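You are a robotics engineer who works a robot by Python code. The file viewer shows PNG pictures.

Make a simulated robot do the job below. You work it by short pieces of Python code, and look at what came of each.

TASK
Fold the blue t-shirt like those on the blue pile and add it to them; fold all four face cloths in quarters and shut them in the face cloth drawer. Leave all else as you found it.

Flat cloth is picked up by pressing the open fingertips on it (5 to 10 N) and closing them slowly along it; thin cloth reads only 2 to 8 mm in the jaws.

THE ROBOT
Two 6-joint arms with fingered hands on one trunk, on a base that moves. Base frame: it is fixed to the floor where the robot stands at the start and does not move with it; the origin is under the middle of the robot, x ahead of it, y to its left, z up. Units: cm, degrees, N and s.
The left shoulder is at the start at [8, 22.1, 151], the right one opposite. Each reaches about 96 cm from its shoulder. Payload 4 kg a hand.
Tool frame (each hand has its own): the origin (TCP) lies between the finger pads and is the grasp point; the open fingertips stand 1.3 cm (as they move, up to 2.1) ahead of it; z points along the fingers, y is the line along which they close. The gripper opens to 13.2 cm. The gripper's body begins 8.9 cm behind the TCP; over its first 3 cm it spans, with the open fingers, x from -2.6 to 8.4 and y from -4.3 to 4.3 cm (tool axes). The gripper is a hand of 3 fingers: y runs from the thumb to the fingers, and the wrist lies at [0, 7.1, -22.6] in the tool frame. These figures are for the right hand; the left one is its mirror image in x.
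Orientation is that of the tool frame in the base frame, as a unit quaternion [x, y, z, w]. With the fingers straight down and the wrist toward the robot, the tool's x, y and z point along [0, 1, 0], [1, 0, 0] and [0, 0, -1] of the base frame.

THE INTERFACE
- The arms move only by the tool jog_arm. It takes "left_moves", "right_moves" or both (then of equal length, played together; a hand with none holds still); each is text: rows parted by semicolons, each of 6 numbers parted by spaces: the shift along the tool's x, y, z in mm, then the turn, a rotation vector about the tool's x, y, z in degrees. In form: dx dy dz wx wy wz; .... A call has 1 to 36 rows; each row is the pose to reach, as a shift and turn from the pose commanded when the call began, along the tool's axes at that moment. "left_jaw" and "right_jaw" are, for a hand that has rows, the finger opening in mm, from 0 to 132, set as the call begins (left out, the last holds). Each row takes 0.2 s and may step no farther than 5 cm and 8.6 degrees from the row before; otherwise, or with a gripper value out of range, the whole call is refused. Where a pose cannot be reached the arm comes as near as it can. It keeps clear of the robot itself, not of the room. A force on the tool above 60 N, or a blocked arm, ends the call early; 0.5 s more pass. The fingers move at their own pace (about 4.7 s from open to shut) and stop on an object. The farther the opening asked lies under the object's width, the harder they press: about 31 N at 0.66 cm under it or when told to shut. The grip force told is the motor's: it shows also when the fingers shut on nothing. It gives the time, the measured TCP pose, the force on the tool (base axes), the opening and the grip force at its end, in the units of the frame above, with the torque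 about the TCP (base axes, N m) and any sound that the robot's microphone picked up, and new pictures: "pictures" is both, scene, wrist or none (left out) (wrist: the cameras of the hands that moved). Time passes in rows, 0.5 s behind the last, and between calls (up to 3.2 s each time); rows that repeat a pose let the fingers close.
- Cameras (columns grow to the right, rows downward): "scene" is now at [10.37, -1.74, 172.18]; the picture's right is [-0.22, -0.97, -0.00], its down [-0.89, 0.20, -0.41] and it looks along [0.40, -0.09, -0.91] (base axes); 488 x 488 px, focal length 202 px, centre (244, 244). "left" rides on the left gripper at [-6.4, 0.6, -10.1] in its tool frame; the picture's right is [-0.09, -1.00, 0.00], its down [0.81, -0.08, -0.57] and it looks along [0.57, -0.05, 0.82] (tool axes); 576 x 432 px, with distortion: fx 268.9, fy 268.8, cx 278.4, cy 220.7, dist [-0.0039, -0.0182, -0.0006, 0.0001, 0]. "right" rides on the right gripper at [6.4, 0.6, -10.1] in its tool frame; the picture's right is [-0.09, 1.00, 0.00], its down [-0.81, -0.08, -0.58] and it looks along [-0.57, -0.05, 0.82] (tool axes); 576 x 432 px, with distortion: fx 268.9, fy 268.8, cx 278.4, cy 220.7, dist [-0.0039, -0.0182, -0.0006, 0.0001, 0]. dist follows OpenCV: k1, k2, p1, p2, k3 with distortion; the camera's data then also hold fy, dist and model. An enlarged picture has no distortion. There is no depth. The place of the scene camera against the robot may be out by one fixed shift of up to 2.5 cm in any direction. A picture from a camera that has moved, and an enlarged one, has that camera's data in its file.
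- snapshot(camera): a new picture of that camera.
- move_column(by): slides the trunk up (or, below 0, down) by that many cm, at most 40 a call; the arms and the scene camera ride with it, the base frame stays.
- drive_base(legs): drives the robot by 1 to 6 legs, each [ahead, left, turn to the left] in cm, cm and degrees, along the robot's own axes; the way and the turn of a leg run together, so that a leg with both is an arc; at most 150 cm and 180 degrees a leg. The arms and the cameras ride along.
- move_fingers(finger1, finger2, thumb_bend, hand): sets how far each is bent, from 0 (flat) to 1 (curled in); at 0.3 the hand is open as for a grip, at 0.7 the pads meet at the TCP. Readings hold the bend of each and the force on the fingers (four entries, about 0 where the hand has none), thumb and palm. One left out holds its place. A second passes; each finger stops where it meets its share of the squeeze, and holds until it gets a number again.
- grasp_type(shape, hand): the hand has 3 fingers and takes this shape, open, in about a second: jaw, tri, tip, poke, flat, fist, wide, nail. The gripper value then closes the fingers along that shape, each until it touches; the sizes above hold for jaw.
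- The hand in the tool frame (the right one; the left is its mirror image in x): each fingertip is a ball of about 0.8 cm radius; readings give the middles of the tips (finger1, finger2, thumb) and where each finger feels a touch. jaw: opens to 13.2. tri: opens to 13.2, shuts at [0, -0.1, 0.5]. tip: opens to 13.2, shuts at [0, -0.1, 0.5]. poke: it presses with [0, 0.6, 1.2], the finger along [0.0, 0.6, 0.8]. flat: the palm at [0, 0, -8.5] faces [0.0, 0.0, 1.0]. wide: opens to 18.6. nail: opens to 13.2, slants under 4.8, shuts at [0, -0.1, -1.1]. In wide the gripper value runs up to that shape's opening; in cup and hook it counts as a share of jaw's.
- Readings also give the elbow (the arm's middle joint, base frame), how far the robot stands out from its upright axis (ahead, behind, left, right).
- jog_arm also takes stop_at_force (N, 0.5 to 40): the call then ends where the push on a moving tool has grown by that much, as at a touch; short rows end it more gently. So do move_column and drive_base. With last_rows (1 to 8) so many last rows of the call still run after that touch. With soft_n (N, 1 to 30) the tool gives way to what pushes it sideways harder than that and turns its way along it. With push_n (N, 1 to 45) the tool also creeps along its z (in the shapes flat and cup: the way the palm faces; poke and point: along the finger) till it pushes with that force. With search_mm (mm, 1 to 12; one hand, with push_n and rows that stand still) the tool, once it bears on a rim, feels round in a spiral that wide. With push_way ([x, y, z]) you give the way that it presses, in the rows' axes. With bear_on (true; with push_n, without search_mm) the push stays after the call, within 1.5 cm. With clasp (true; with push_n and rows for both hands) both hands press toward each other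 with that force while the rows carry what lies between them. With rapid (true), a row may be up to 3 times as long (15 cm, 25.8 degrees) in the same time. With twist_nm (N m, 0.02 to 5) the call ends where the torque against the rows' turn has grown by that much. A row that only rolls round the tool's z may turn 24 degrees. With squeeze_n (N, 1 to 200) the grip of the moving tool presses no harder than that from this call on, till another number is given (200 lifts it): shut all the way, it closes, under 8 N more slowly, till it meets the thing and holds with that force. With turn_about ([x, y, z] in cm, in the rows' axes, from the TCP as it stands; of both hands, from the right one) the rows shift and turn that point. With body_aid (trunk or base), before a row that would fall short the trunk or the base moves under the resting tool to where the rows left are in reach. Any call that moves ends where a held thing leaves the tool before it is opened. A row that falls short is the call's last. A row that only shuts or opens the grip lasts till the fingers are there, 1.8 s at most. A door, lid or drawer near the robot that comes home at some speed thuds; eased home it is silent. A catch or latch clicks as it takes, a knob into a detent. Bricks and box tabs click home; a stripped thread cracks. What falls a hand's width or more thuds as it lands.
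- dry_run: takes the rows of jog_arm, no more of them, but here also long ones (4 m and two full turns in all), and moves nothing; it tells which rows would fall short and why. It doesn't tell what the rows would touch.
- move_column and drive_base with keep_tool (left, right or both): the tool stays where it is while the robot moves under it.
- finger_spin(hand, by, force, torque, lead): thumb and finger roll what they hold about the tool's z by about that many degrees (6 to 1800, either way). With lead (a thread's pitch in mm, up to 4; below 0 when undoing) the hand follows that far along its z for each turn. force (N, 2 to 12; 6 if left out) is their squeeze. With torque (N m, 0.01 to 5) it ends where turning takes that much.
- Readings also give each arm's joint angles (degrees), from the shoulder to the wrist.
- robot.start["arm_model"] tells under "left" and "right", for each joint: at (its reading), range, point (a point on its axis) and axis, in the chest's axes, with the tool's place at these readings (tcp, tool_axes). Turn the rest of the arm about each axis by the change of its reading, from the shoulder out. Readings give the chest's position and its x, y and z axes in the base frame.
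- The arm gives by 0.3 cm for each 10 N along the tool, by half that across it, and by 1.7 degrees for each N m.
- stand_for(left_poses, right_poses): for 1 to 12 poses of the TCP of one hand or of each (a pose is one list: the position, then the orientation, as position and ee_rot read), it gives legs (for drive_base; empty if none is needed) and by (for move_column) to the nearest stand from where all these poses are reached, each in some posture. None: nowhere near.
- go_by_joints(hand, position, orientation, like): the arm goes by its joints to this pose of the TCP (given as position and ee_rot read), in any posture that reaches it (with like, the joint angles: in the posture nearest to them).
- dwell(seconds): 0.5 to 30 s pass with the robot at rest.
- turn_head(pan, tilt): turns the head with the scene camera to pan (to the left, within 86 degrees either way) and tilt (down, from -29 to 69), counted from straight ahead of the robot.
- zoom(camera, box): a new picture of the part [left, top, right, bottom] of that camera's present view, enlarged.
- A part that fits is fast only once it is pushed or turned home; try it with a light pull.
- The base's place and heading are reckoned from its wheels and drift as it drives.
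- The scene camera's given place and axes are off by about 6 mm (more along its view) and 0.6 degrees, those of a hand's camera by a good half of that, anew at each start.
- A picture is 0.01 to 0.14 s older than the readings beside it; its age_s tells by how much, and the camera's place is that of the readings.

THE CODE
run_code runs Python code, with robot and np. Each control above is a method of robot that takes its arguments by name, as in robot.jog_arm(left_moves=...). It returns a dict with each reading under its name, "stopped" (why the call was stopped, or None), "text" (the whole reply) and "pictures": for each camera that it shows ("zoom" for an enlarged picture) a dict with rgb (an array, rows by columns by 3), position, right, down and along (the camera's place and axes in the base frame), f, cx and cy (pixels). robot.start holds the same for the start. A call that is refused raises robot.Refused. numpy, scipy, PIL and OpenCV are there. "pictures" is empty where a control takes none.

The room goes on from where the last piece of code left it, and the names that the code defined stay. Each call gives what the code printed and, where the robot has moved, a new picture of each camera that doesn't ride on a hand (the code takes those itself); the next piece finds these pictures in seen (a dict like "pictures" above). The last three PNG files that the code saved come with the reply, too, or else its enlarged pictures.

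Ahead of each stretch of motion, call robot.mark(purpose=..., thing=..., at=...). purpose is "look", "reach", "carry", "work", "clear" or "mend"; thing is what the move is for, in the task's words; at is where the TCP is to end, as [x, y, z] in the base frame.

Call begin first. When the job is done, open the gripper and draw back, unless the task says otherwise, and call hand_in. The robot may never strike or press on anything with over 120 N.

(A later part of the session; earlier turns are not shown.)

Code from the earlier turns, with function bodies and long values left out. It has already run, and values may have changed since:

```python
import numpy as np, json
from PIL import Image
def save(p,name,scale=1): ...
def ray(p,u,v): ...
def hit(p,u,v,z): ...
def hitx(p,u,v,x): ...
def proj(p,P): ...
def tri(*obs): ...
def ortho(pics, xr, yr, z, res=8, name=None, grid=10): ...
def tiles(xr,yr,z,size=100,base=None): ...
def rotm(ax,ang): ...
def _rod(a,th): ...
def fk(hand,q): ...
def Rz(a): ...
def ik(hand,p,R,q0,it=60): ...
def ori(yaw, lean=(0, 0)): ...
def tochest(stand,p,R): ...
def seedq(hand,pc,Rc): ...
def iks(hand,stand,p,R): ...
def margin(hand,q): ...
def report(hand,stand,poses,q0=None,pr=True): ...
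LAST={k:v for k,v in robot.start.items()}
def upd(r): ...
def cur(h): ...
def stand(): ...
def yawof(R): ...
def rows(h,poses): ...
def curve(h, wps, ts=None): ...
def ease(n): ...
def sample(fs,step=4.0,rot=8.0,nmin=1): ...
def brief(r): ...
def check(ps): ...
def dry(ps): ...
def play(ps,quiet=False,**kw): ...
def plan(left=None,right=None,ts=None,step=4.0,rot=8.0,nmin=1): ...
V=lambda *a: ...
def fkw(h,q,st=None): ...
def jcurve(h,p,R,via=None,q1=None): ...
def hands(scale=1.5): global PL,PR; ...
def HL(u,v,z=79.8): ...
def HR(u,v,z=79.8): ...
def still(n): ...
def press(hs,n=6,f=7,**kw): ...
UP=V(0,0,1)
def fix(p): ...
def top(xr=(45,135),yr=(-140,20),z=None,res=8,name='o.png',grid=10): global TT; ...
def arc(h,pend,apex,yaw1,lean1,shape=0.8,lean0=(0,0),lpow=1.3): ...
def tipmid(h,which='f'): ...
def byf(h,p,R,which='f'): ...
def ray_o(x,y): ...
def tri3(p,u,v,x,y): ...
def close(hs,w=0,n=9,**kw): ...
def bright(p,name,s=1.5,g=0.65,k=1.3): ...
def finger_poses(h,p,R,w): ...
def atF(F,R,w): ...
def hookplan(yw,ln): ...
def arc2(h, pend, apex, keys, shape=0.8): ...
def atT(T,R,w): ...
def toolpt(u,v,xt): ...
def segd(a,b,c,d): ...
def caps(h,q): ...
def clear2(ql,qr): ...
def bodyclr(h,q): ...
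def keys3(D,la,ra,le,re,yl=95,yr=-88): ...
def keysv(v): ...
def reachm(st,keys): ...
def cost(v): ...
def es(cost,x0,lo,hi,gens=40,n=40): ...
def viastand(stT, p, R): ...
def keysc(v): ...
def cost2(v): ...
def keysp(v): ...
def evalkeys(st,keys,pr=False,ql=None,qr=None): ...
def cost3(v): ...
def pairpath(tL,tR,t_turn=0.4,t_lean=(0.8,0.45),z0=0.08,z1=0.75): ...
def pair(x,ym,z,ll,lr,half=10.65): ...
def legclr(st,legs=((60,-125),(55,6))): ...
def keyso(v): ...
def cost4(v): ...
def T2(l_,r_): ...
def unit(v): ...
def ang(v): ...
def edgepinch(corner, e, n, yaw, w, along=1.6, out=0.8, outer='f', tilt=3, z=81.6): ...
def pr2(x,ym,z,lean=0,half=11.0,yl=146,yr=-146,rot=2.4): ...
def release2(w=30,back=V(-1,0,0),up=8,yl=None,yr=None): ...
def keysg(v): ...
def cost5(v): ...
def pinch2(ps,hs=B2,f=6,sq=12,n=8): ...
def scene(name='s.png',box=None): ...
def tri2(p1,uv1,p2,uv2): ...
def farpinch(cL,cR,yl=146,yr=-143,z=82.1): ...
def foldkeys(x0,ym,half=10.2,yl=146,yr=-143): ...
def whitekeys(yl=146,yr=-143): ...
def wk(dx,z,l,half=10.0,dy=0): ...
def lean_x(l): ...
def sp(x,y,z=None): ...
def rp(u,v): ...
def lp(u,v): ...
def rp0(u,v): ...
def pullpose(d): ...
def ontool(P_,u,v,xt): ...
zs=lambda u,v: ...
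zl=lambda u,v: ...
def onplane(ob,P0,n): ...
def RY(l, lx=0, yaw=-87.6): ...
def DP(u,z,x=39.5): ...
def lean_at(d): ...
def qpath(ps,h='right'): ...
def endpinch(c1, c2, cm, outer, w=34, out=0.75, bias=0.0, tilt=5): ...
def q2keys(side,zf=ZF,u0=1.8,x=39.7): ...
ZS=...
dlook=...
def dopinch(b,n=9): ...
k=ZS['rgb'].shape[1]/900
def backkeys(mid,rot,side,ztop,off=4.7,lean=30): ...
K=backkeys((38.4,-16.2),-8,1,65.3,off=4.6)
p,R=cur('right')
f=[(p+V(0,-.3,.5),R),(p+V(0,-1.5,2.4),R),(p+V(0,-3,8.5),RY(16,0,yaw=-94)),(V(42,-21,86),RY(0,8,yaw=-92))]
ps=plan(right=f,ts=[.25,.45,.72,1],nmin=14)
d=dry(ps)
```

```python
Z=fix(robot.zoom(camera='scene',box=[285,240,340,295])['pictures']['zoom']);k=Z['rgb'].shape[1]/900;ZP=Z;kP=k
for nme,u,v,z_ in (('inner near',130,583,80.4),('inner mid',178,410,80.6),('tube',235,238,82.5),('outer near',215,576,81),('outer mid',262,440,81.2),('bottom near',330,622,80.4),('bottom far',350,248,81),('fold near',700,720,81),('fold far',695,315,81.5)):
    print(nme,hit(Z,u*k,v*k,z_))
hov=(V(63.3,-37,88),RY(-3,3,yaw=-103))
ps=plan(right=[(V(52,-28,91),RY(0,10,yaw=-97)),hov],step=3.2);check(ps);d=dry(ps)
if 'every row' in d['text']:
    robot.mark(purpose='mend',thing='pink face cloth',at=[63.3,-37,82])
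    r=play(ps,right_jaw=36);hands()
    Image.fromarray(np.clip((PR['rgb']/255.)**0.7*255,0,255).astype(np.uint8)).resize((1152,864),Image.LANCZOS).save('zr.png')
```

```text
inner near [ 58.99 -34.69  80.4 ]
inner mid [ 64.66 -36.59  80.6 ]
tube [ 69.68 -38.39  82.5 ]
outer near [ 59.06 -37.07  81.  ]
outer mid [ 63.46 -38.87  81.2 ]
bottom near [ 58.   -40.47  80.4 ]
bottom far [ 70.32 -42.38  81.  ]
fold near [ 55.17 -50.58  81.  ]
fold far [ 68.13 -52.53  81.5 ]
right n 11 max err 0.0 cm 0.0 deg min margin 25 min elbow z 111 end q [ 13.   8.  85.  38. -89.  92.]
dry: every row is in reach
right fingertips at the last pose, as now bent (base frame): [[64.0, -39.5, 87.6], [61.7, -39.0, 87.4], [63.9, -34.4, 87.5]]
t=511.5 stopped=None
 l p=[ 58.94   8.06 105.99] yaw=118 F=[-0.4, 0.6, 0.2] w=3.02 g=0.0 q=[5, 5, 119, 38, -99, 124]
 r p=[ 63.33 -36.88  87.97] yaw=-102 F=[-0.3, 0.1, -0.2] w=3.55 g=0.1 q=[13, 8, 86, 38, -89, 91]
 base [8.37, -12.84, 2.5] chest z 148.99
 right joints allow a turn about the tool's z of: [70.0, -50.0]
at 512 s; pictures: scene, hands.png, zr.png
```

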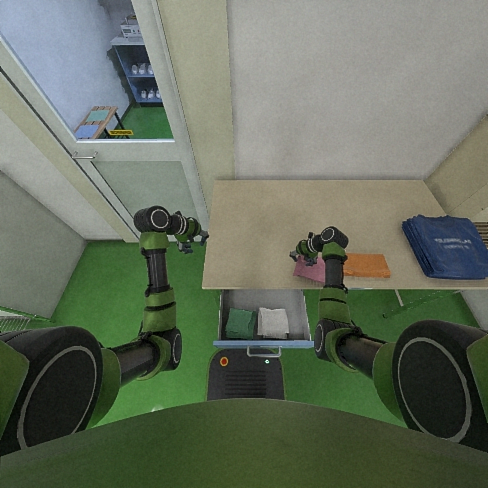

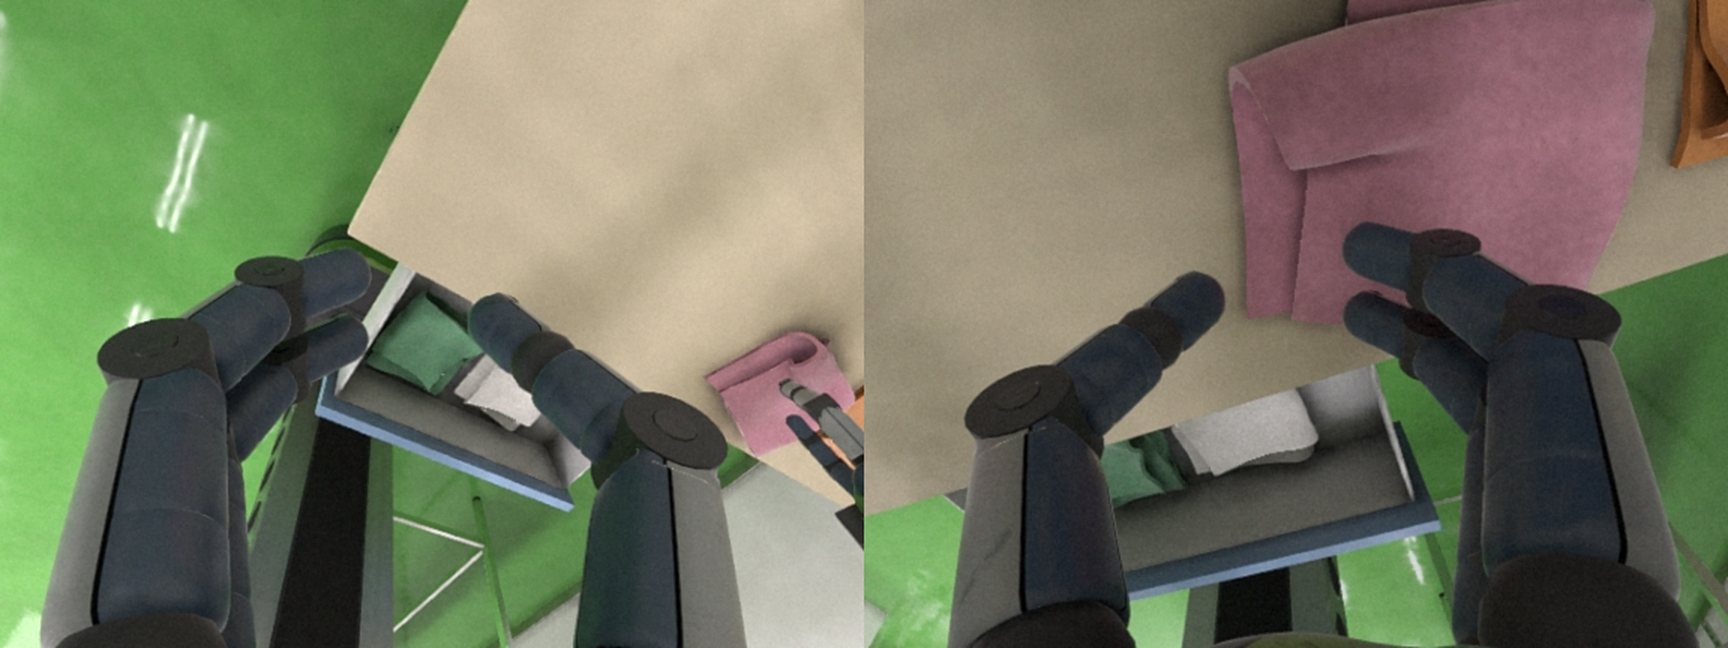

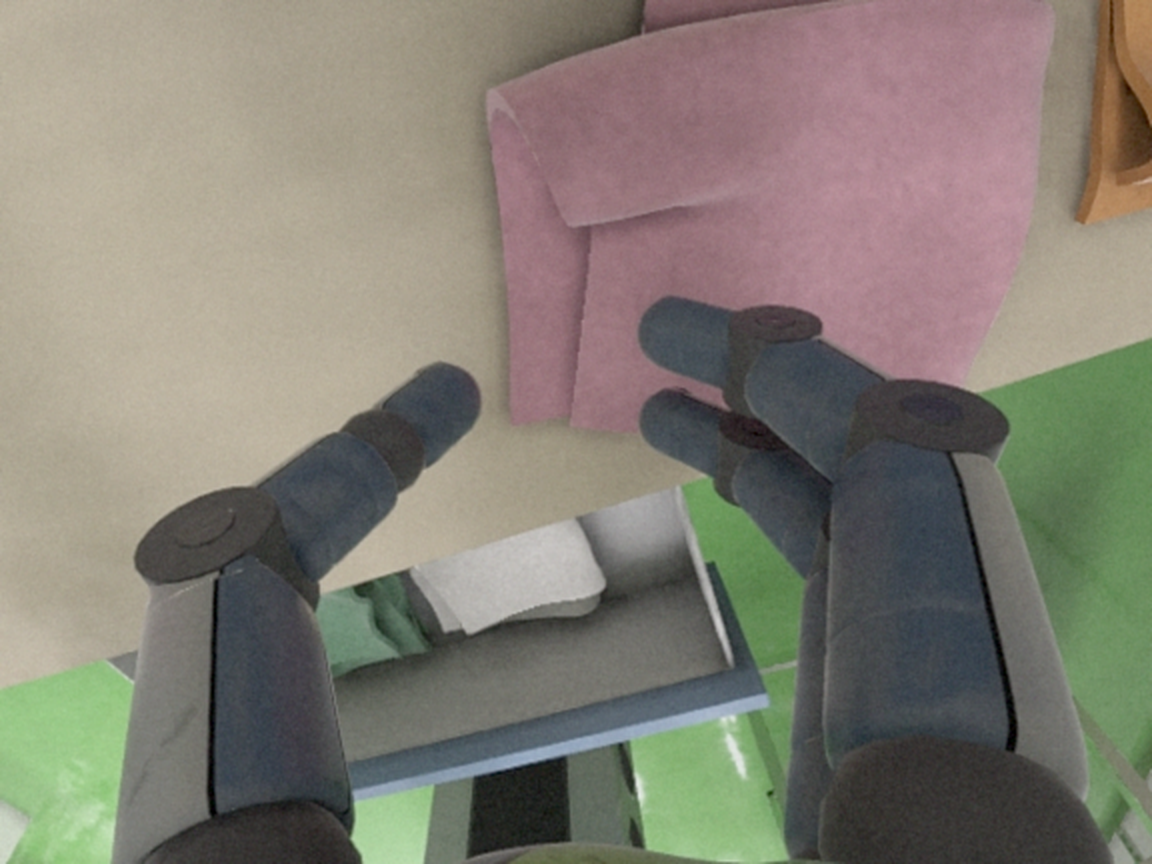

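```python
zp=lambda u,v:(ZP,u*kP,v*kP)
print('inner near',tri(zp(130,583),rp(1247,318)),HR(1247,318,80.4))
print('outer near',tri(zp(215,576),rp(1293,321)),HR(1293,321,80.8))
print('roll',tri(zp(283,355),rp(1292,168)))
print('tube',tri(zp(238,234),rp(1234,68)))
print('inner mid',HR(1242,200,80.4),'outer mid',HR(1302,230,80.9),HR(1307,175,80.9),'bottom far',HR(1347,15,80.8))
```

```text
inner near (array([ 59.29, -34.4 ,  80.11]), [0.4, 0.4]) [ 59.63 -34.11  80.4 ]
outer near (array([ 59.04, -36.69,  81.26]), [0.32, 0.32]) [ 58.92 -36.34  80.8 ]
roll (array([ 65.93, -38.93,  82.42]), [0.55, 0.55])
tube (array([ 69.5 , -37.9 ,  83.48]), [0.39, 0.39])
inner mid [ 65.23 -35.97  80.4 ] outer mid [ 63.28 -38.09  80.9 ] [ 65.44 -38.95  80.9 ] bottom far [ 70.14 -41.78  80.8 ]
at 512 s; pictures: none, as the robot has not moved
```

```python
e=V(0.949,-0.316,0);n=V(-0.316,-0.949,0);O=V(59.6,-34.1,0)
P=O+e*5.0+n*(2.77-0.7-0.04);P[2]=82.5
b=(P,ori(np.degrees(np.arctan2(n[1],n[0])),(n*5)[:2]));print(P,yawof(b[1]),finger_poses('right',*b,38))
ps=plan(right=[(b[0]+UP*2,b[1]),b],ts=[.6,1],nmin=5);d=dry(ps)
if 'every row' in d['text']:
    r=play(ps,quiet=True,right_jaw=39);r=press(('right',),6,7)
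    if r['right_force'][2]<4.5: r=press(('right',),4,7)
    hands()
```

```text
[ 63.7  -37.61  82.5 ] -108.41683444492514 [array([ 64. , -40.6,  82.2]), array([ 61.7, -39.9,  82.2]), array([ 64.6, -35. ,  81.9])]
dry: every row is in reach
right fingertips at the last pose, as now bent (base frame): [[64.0, -40.4, 82.2], [61.7, -39.7, 82.1], [64.6, -35.1, 81.9]]
t=514.3 stopped=None
 l p=[ 58.91   8.08 106.  ] yaw=118 F=[-0.7, 0.3, 0.3] w=3.02 g=0.1 q=[5, 5, 119, 38, -99, 124]
 r p=[ 63.69 -37.59  82.25] yaw=-109 F=[-0.7, -0.9, 5.9] w=3.88 g=0.0 q=[12, 12, 72, 35, -80, 94]
 base [8.37, -12.84, 2.5] chest z 149.0
 right joints allow a turn about the tool's z of: [60.0, -280.0]
at 514 s; pictures: scene, hands.png
```

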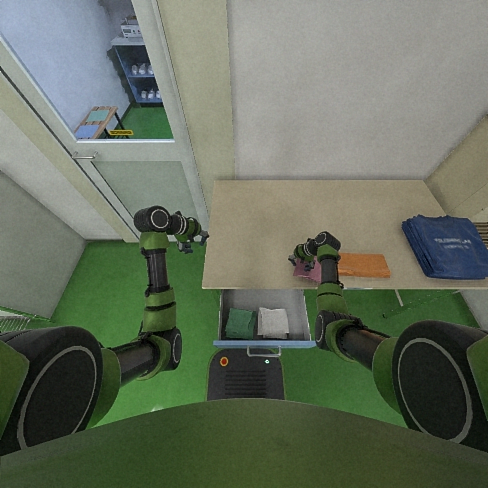

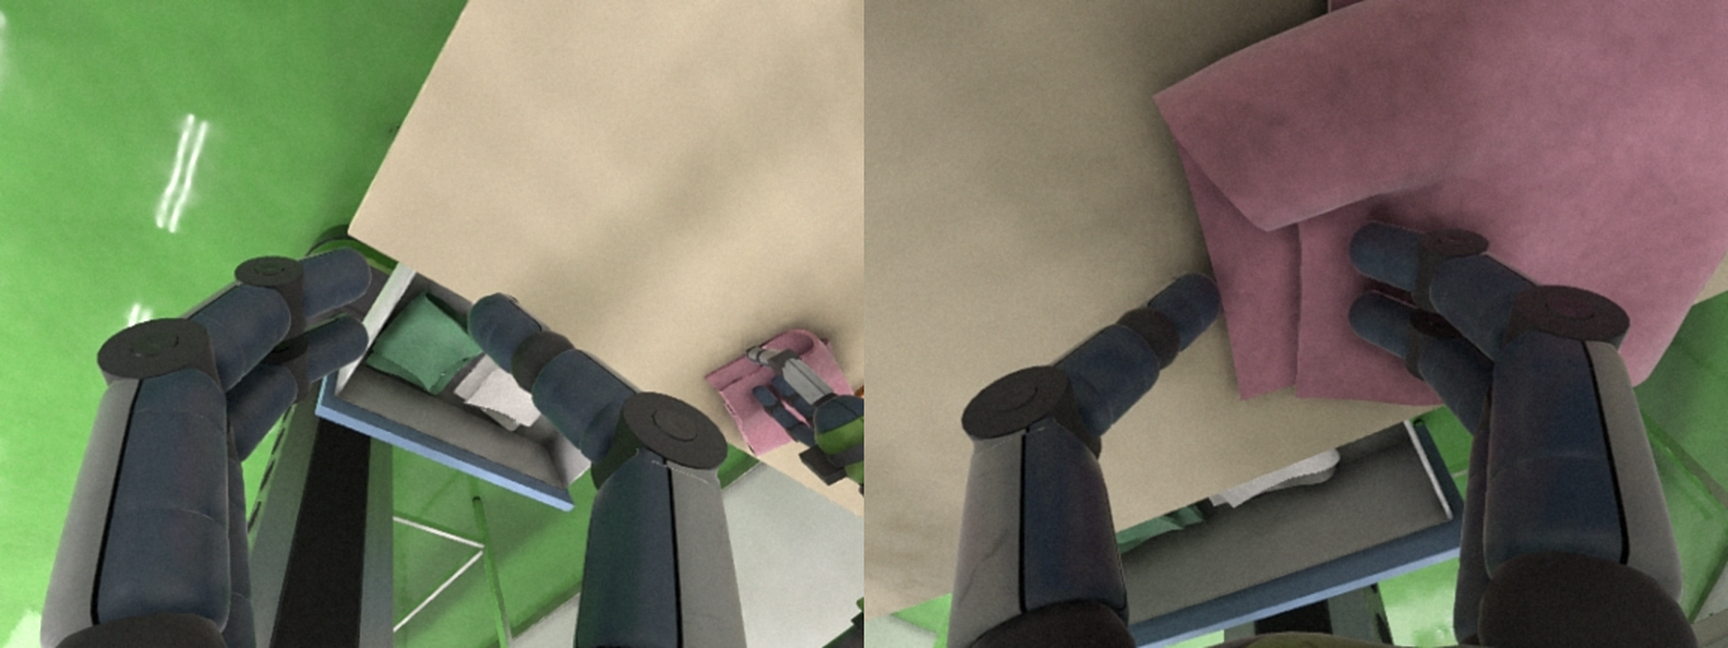

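```python
print(LAST['right_finger forces'],LAST['right_fingertips'],LAST.get('right_touch'),LAST['right_ft_torque'])
p,R=cur('right');print([np.round(p+R@np.array(t),2) for t in LAST['right_fingertips']])
print([l for l in LAST['text'].split('\n') if l.startswith('right')])
```

```text
[0.0, 0.0, 0.0, 0.1, 0.0, 0.0] [[1.19, 2.79, 0.49], [-1.19, 2.68, 0.45], [0.0, -2.83, 0.36]] [None, None, [-0.2, -2.73, 1.42]] [-0.14, 0.06, 0.0]
[array([ 63.91, -40.65,  82.02]), array([ 61.69, -39.77,  82.05]), array([ 64.59, -34.95,  81.63])]
['right_position: [63.69, -37.59, 82.25]', 'right_ee_rot: [0.986, -0.163, -0.008, 0.045]', 'right_force: [-0.7, -0.9, 5.9]', 'right_mean force: [-0.37, -0.72, 3.76]', 'right_ft_torque: [-0.14, 0.06, 0.0]', 'right_gripper_width: 3.88', 'right_grip_force: 0.0', 'right_shape: jaw', 'right_bend: [0.58, 0.58, 0.58]', 'right_finger forces: [0.0, 0.0, 0.0, 0.1, 0.0, 0.0]', 'right_fingertips: [[1.19, 2.79, 0.49], [-1.19, 2.68, 0.45], [0.0, -2.83, 0.36]]', 'right_joint angles: [12.2, 11.7, 0.0, 71.9, 35.0, -79.6, 93.6]', 'right_elbow: [28.9, -36.6, 113.0]', "right joints allow a turn about the tool's z of: [60.0, -280.0]"]
at 514 s; pictures: none, as the robot has not moved
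```

```python
F=p+R@V(0,2.75,1.2)
R2=ori(np.degrees(np.arctan2(n[1],n[0])),(n*10.5)[:2])
if (R2@V(0,-1,0))[2]>0: print('wrong way')
p2=F-R2@V(0,2.75,1.2)
print(p2,finger_poses('right',p2,R2,38.8))
ps={'right':[(p+(p2-p)*t,ori(np.degrees(np.arctan2(n[1],n[0])),(n*(5+5.5*t))[:2])) for t in (.33,.66,1,1,1)]}
r=play(ps,push_n=7);print(LAST['right_ft_torque'])
hands();Image.open('hands.png').save('before.png')
r=press(('right',),10,7,squeeze_n=14,right_jaw=0);hands();print(LAST['right_fingertips'])
```

```text
[ 63.7  -37.51  81.98] [array([ 63.9, -40.6,  82. ]), array([ 61.7, -39.8,  82. ]), array([ 64.5, -35. ,  81.1])]
t=515.5 stopped=None
 l p=[ 58.9    8.09 106.02] yaw=118 F=[-0.5, 0.3, 0.3] w=3.02 g=0.0 q=[5, 5, 119, 38, -99, 124]
 r p=[ 63.77 -37.47  82.  ] yaw=-108 F=[-1.5, -0.8, 6.0] w=3.88 g=0.0 q=[9, 12, 71, 30, -79, 97]
 base [8.37, -12.84, 2.5] chest z 148.99
 right joints allow a turn about the tool's z of: [60.0, -280.0]
[-0.07, 0.0, -0.04]
t=519.7 stopped=None
 l p=[ 58.91   8.1  106.01] yaw=118 F=[-0.5, 0.3, 0.1] w=3.02 g=0.1 q=[5, 5, 119, 38, -99, 124]
 r p=[ 63.83 -37.5   82.02] yaw=-108 F=[-0.3, -0.3, 7.2] w=0.25 g=14.1 q=[10, 12, 71, 30, -79, 97]
 base [8.37, -12.84, 2.5] chest z 148.99
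 right joints allow a turn about the tool's z of: [60.0, -280.0]
[[1.14, 1.35, 0.53], [-1.13, 1.19, 0.54], [0.05, -0.56, 0.42]]
at 520 s; pictures: scene, before.png, hands.png
```

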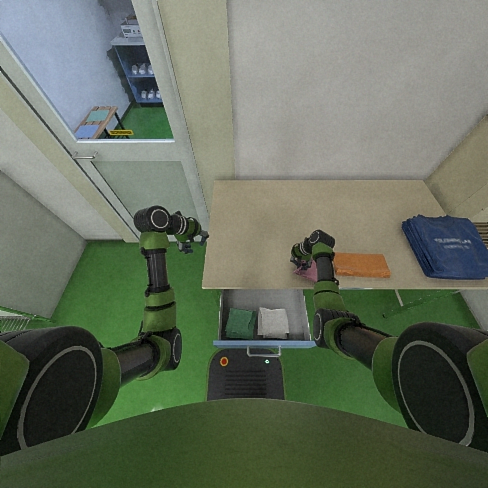

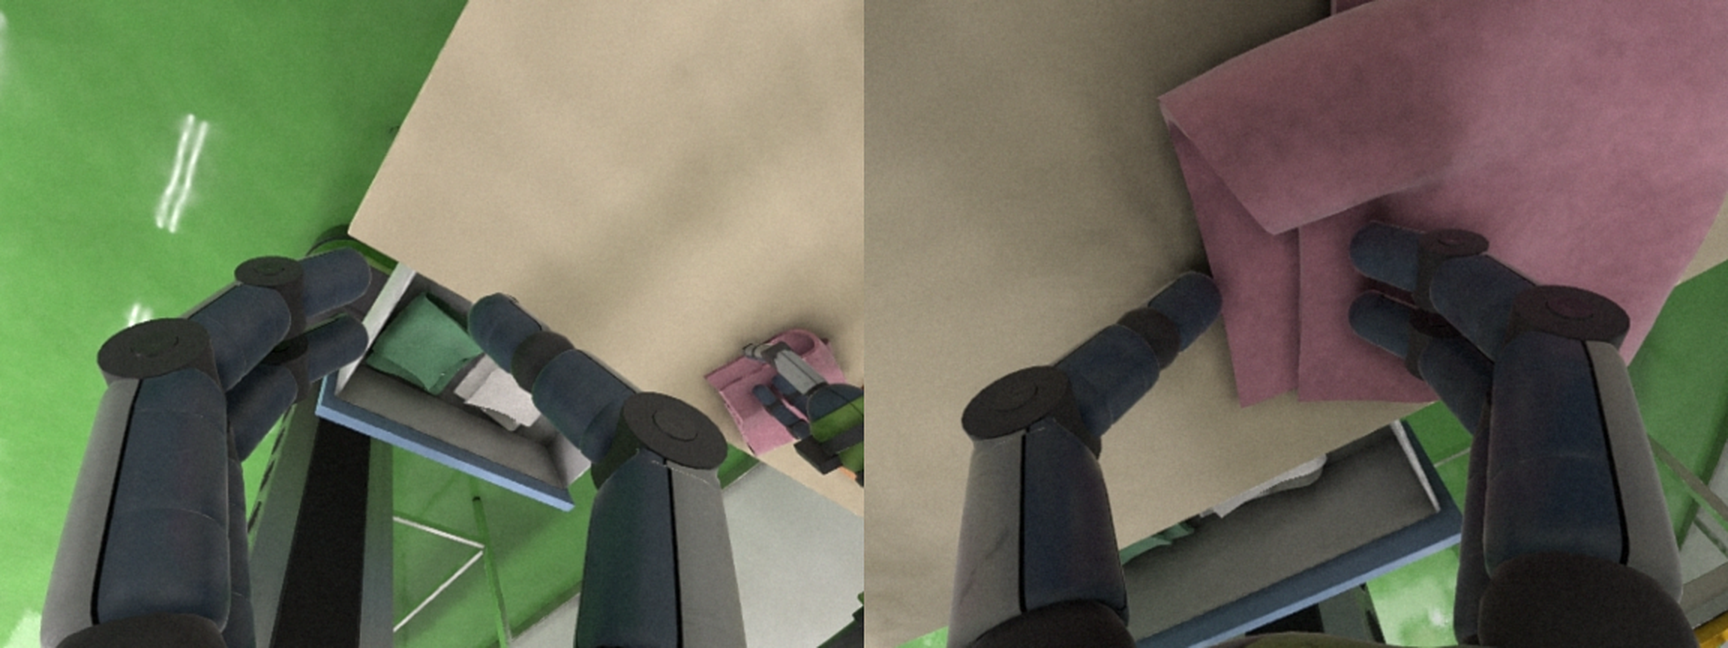

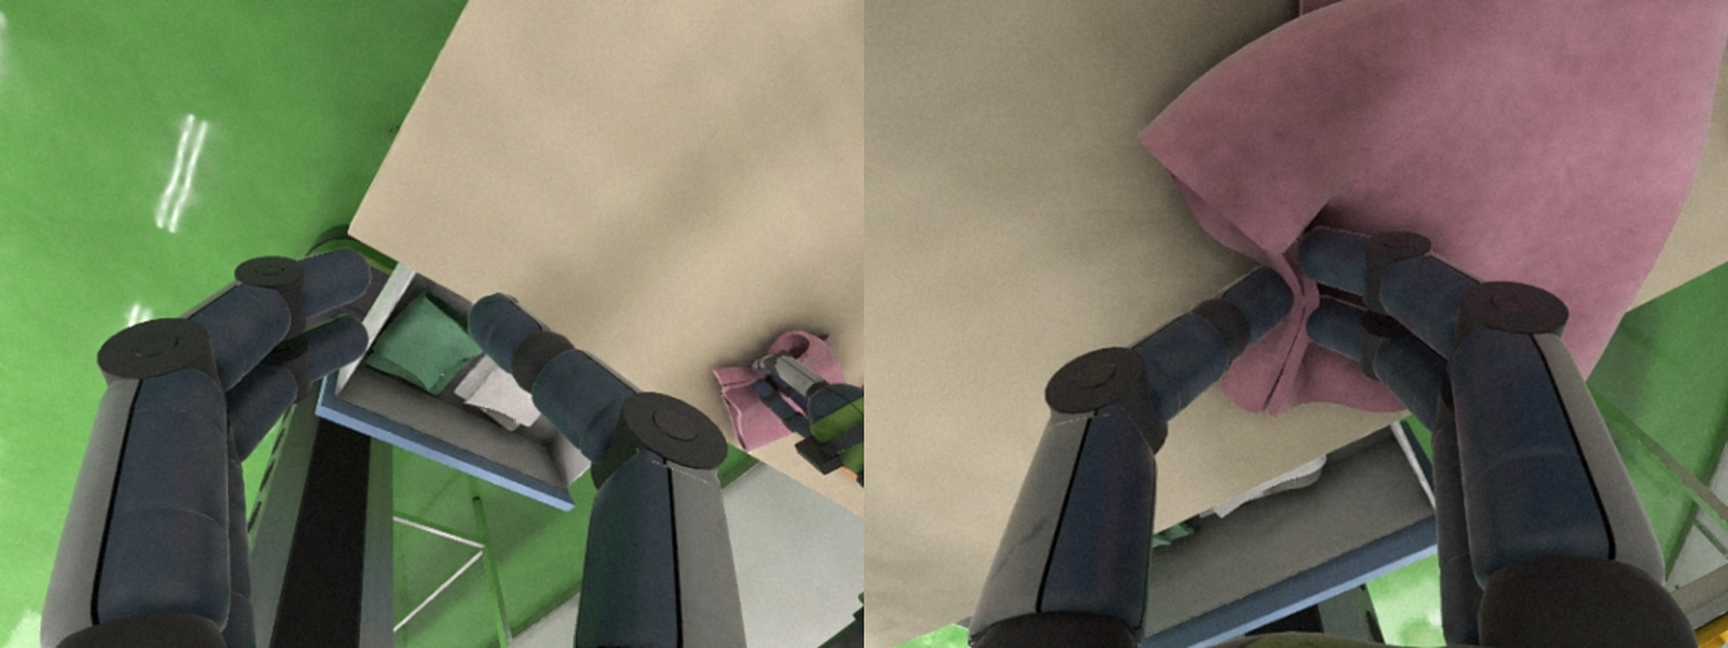

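```python
p,R=cur('right')
f=[(p+V(0,0.3,4),RY(-7,-1,yaw=-106)),(p+V(0.5,2.5,11),RY(-3,1,yaw=-100)),(p+V(0.5,6,17),RY(0,3,yaw=-95))]
ps=plan(right=f,step=2.4,rot=5);check(ps);d=dry(ps)
if 'every row' in d['text']:
    robot.mark(purpose='mend',thing='pink face cloth',at=[float(v) for v in f[-1][0]])
    r=play(ps);hands();scene(box=[260,215,350,305])
```

```text
right n 10 max err 0.0 cm 0.0 deg min margin 12 min elbow z 113 end q [   8.   12.   98.   42. -103.  101.]
dry: every row is in reach
right fingertips at the last pose, as now bent (base frame): [[65.3, -33.0, 98.3], [62.9, -32.7, 98.2], [64.2, -31.0, 98.4]]
t=522.4 stopped=None
 l p=[ 58.94   8.07 105.99] yaw=118 F=[-0.7, 0.0, 0.4] w=3.02 g=0.0 q=[5, 5, 119, 38, -99, 124]
 r p=[ 64.11 -31.53  98.76] yaw=-95 F=[0.1, -0.1, -0.5] w=0.23 g=14.3 q=[8, 11, 99, 42, -103, 102]
 base [8.37, -12.84, 2.5] chest z 148.99
 right joints allow a turn about the tool's z of: [70.0, -20.0]
at 523 s; pictures: scene, hands.png, s.png
```

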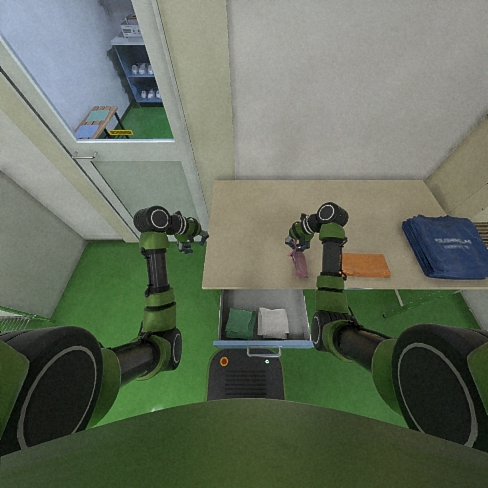

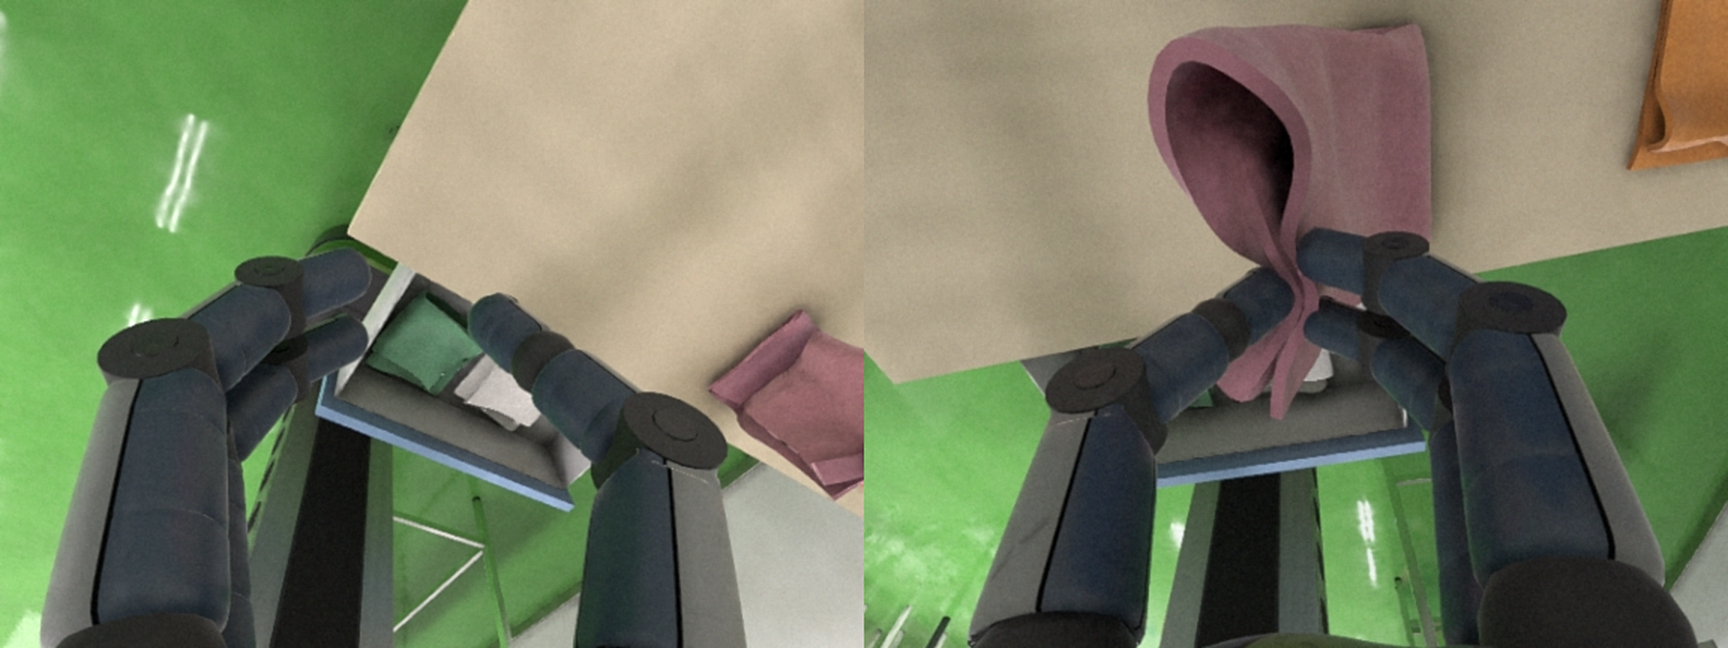

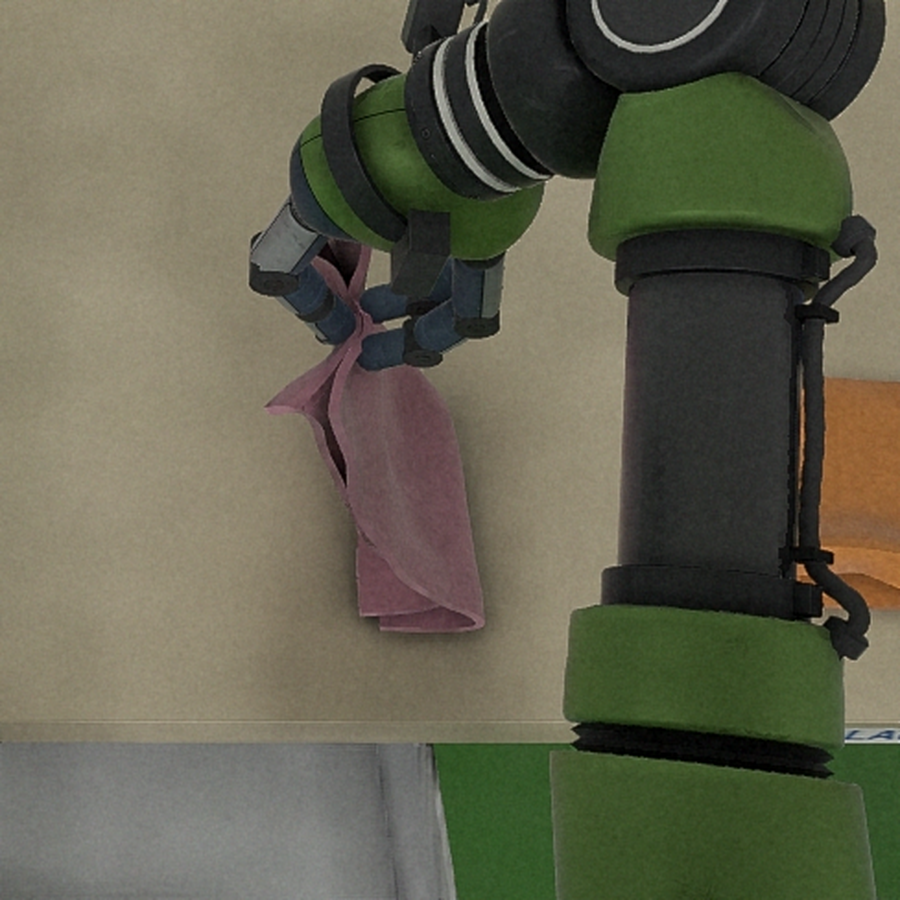

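```python
f=[(V(63,-27,106.5),RY(0,5,yaw=-91)),(V(54,-22,107.5),RY(0,5)),(V(43.5,-19.5,106.2),RY(0,7)),(V(40.5,-19,101),RY(0,3)),(V(40.1,-19,94.5),RY(0))]
ps=plan(right=f,step=3.0);check(ps);d=dry(ps)
if 'every row' in d['text']:
    robot.mark(purpose='carry',thing='pink face cloth',at=[40.1,-19,94.5])
    r=play(ps);hands();dlook([220,275,330,385])
    ZL=robot.zoom(camera='left',box=[260,210,410,380])['pictures']['zoom'];Image.fromarray(np.clip((ZL['rgb']/255.)**0.7*255,0,255).astype(np.uint8)).resize((ZL['rgb'].shape[1]*2,ZL['rgb'].shape[0]*2),Image.LANCZOS).save('zl.png')
```

```text
right n 19 max err 0.0 cm 0.0 deg min margin 4 min elbow z 111 end q [-18. -21. 125.  38. -89. 113.]
dry: every row is in reach
right fingertips at the last pose, as now bent (base frame): [[41.4, -20.3, 94.0], [38.9, -20.3, 93.9], [40.1, -18.6, 94.0]]
t=527.3 stopped=None
 l p=[ 58.94   8.09 105.99] yaw=118 F=[-0.5, 0.0, 0.6] w=3.02 g=0.1 q=[5, 5, 119, 38, -99, 124]
 r p=[ 40.11 -19.07  94.4 ] yaw=-87 F=[0.1, -0.1, -0.8] w=0.23 g=13.9 q=[-18, -21, 125, 38, -89, 112]
 base [8.37, -12.84, 2.5] chest z 148.99
 right joints allow a turn about the tool's z of: [50.0, -40.0]
at 528 s; pictures: scene, z.png, zr.png, zl.png
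```

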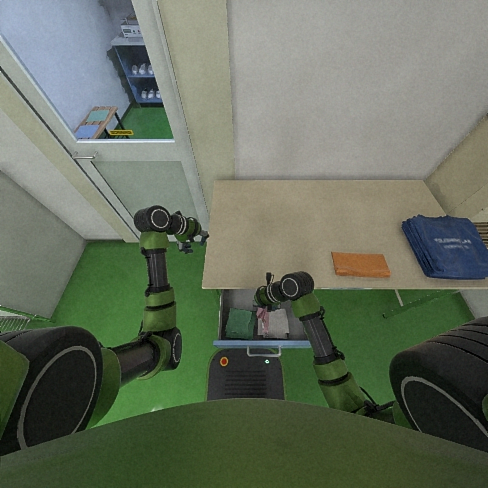

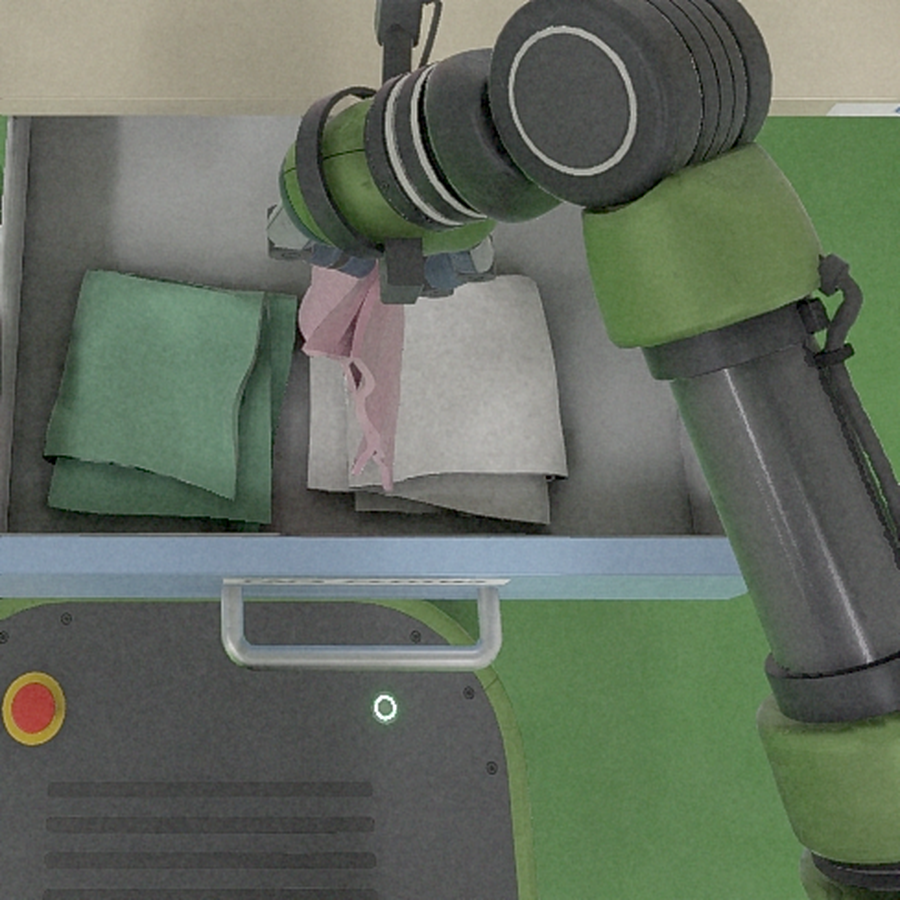

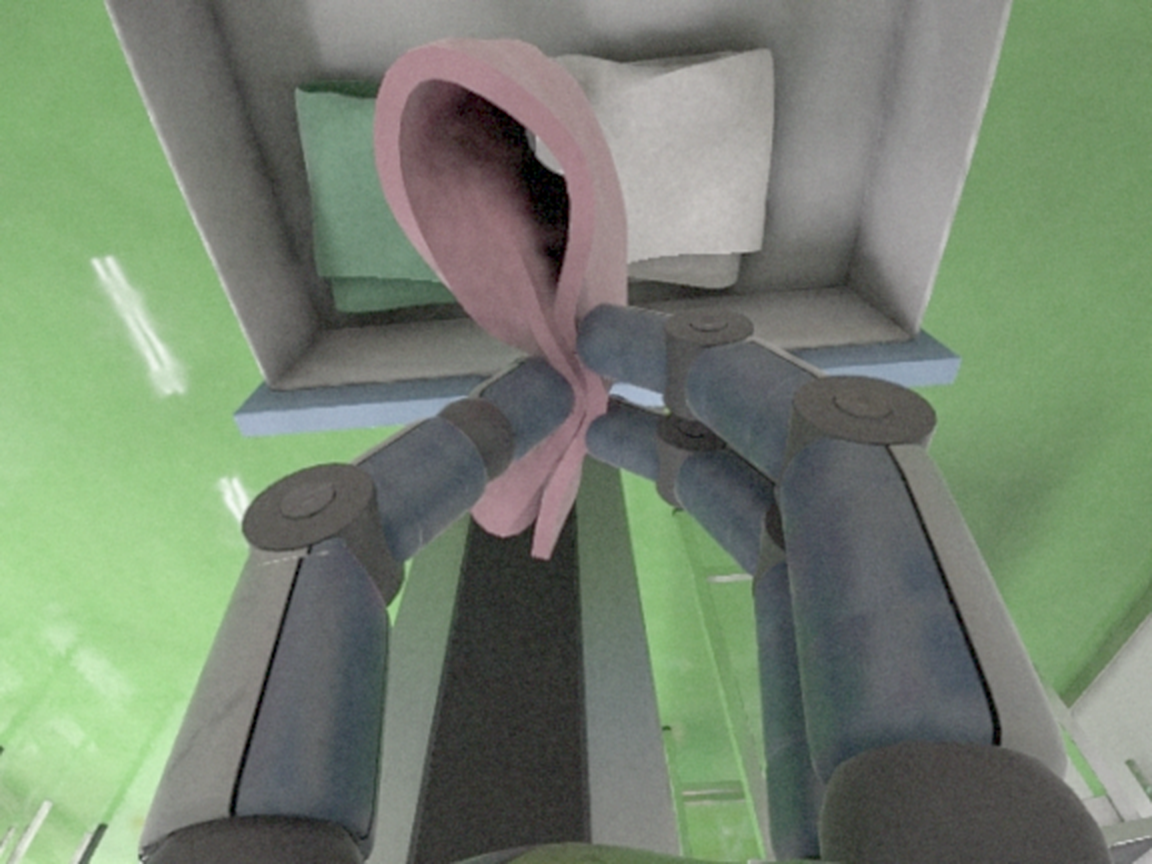

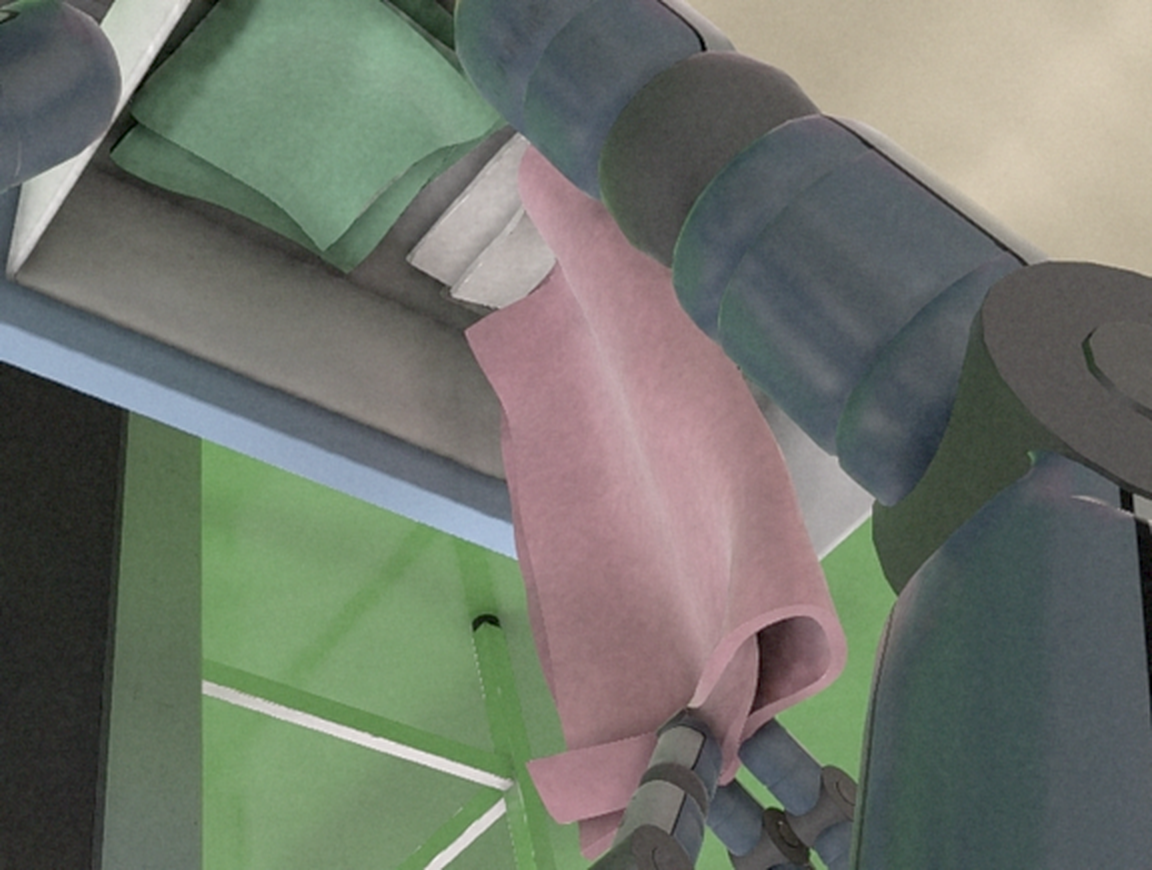

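```python
k=ZS['rgb'].shape[1]/900
print('inner near',tri((ZS,352*k,473*k),(ZL,466/2,331/2)))
print('white flap corner',tri((ZS,308*k,489*k),(ZL,407/2,260/2)),'outer',tri((ZS,350*k,486*k),(ZL,451/2,293/2)))
for z_ in (68,69,70):print(z_,hit(ZS,390*k,489*k,z_),hit(ZL,522/2,160/2,z_))
```

```text
inner near (array([ 34.12, -20.7 ,  69.79]), [0.2, 0.2])
white flap corner (array([ 33.72, -18.39,  65.69]), [0.24, 0.24]) outer (array([ 33.82, -20.76,  66.78]), [0.27, 0.27])
68 [ 33.75 -23.19  68.  ] [ 42.05 -17.94  68.  ]
69 [ 33.61 -23.08  69.  ] [ 42.49 -17.33  69.  ]
70 [ 33.47 -22.98  70.  ] [ 42.93 -16.71  70.  ]
at 528 s; pictures: none, as the robot has not moved
```

```python
W=[(40.2,-20.0,94.0,0,-100),(40.3,-23.5,92.6,-2,-102),(40.7,-28,90.3,-4,-98),(41.1,-32.4,86.6,-7,-93),(41.4,-35.8,82.3,-9,-88),(41.5,-37.6,78.3,-10,-85)]
K=[(V(x,y,z),RY(l,0,yaw=yw)) for x,y,z,l,yw in W]
ps=plan(right=K,ts=[.18,.36,.54,.72,.87,1],step=2.2,rot=5);check(ps);d=dry(ps)
if 'every row' in d['text']:
    robot.mark(purpose='work',thing='pink face cloth',at=[float(v) for v in K[-1][0]])
    r=play(ps);hands();dlook([230,280,330,380])
    ZL=robot.zoom(camera='left',box=[280,210,420,350])['pictures']['zoom'];Image.fromarray(np.clip((ZL['rgb']/255.)**0.7*255,0,255).astype(np.uint8)).resize((ZL['rgb'].shape[1]*2,ZL['rgb'].shape[0]*2),Image.LANCZOS).save('zl.png')
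```

```text
right n 19 max err 0.0 cm 0.1 deg min margin 21 min elbow z 112 end q [ 17. -18.  96.  28. -90.  68.]
dry: every row is in reach
right fingertips at the last pose, as now bent (base frame): [[42.8, -38.8, 78.1], [40.4, -38.9, 78.0], [41.5, -37.2, 77.8]]
t=531.8 stopped=None
 l p=[ 58.95   8.07 105.99] yaw=118 F=[-0.6, 0.2, 0.6] w=3.02 g=0.1 q=[5, 5, 119, 38, -99, 124]
 r p=[ 41.54 -37.54  78.32] yaw=-85 F=[-0.4, -0.5, 0.1] w=0.2 g=14.2 q=[16, -18, 97, 28, -90, 68]
 base [8.37, -12.84, 2.5] chest z 148.99
 right joints allow a turn about the tool's z of: [30.0, -60.0]
at 532 s; pictures: scene, z.png, zr.png, zl.png
```

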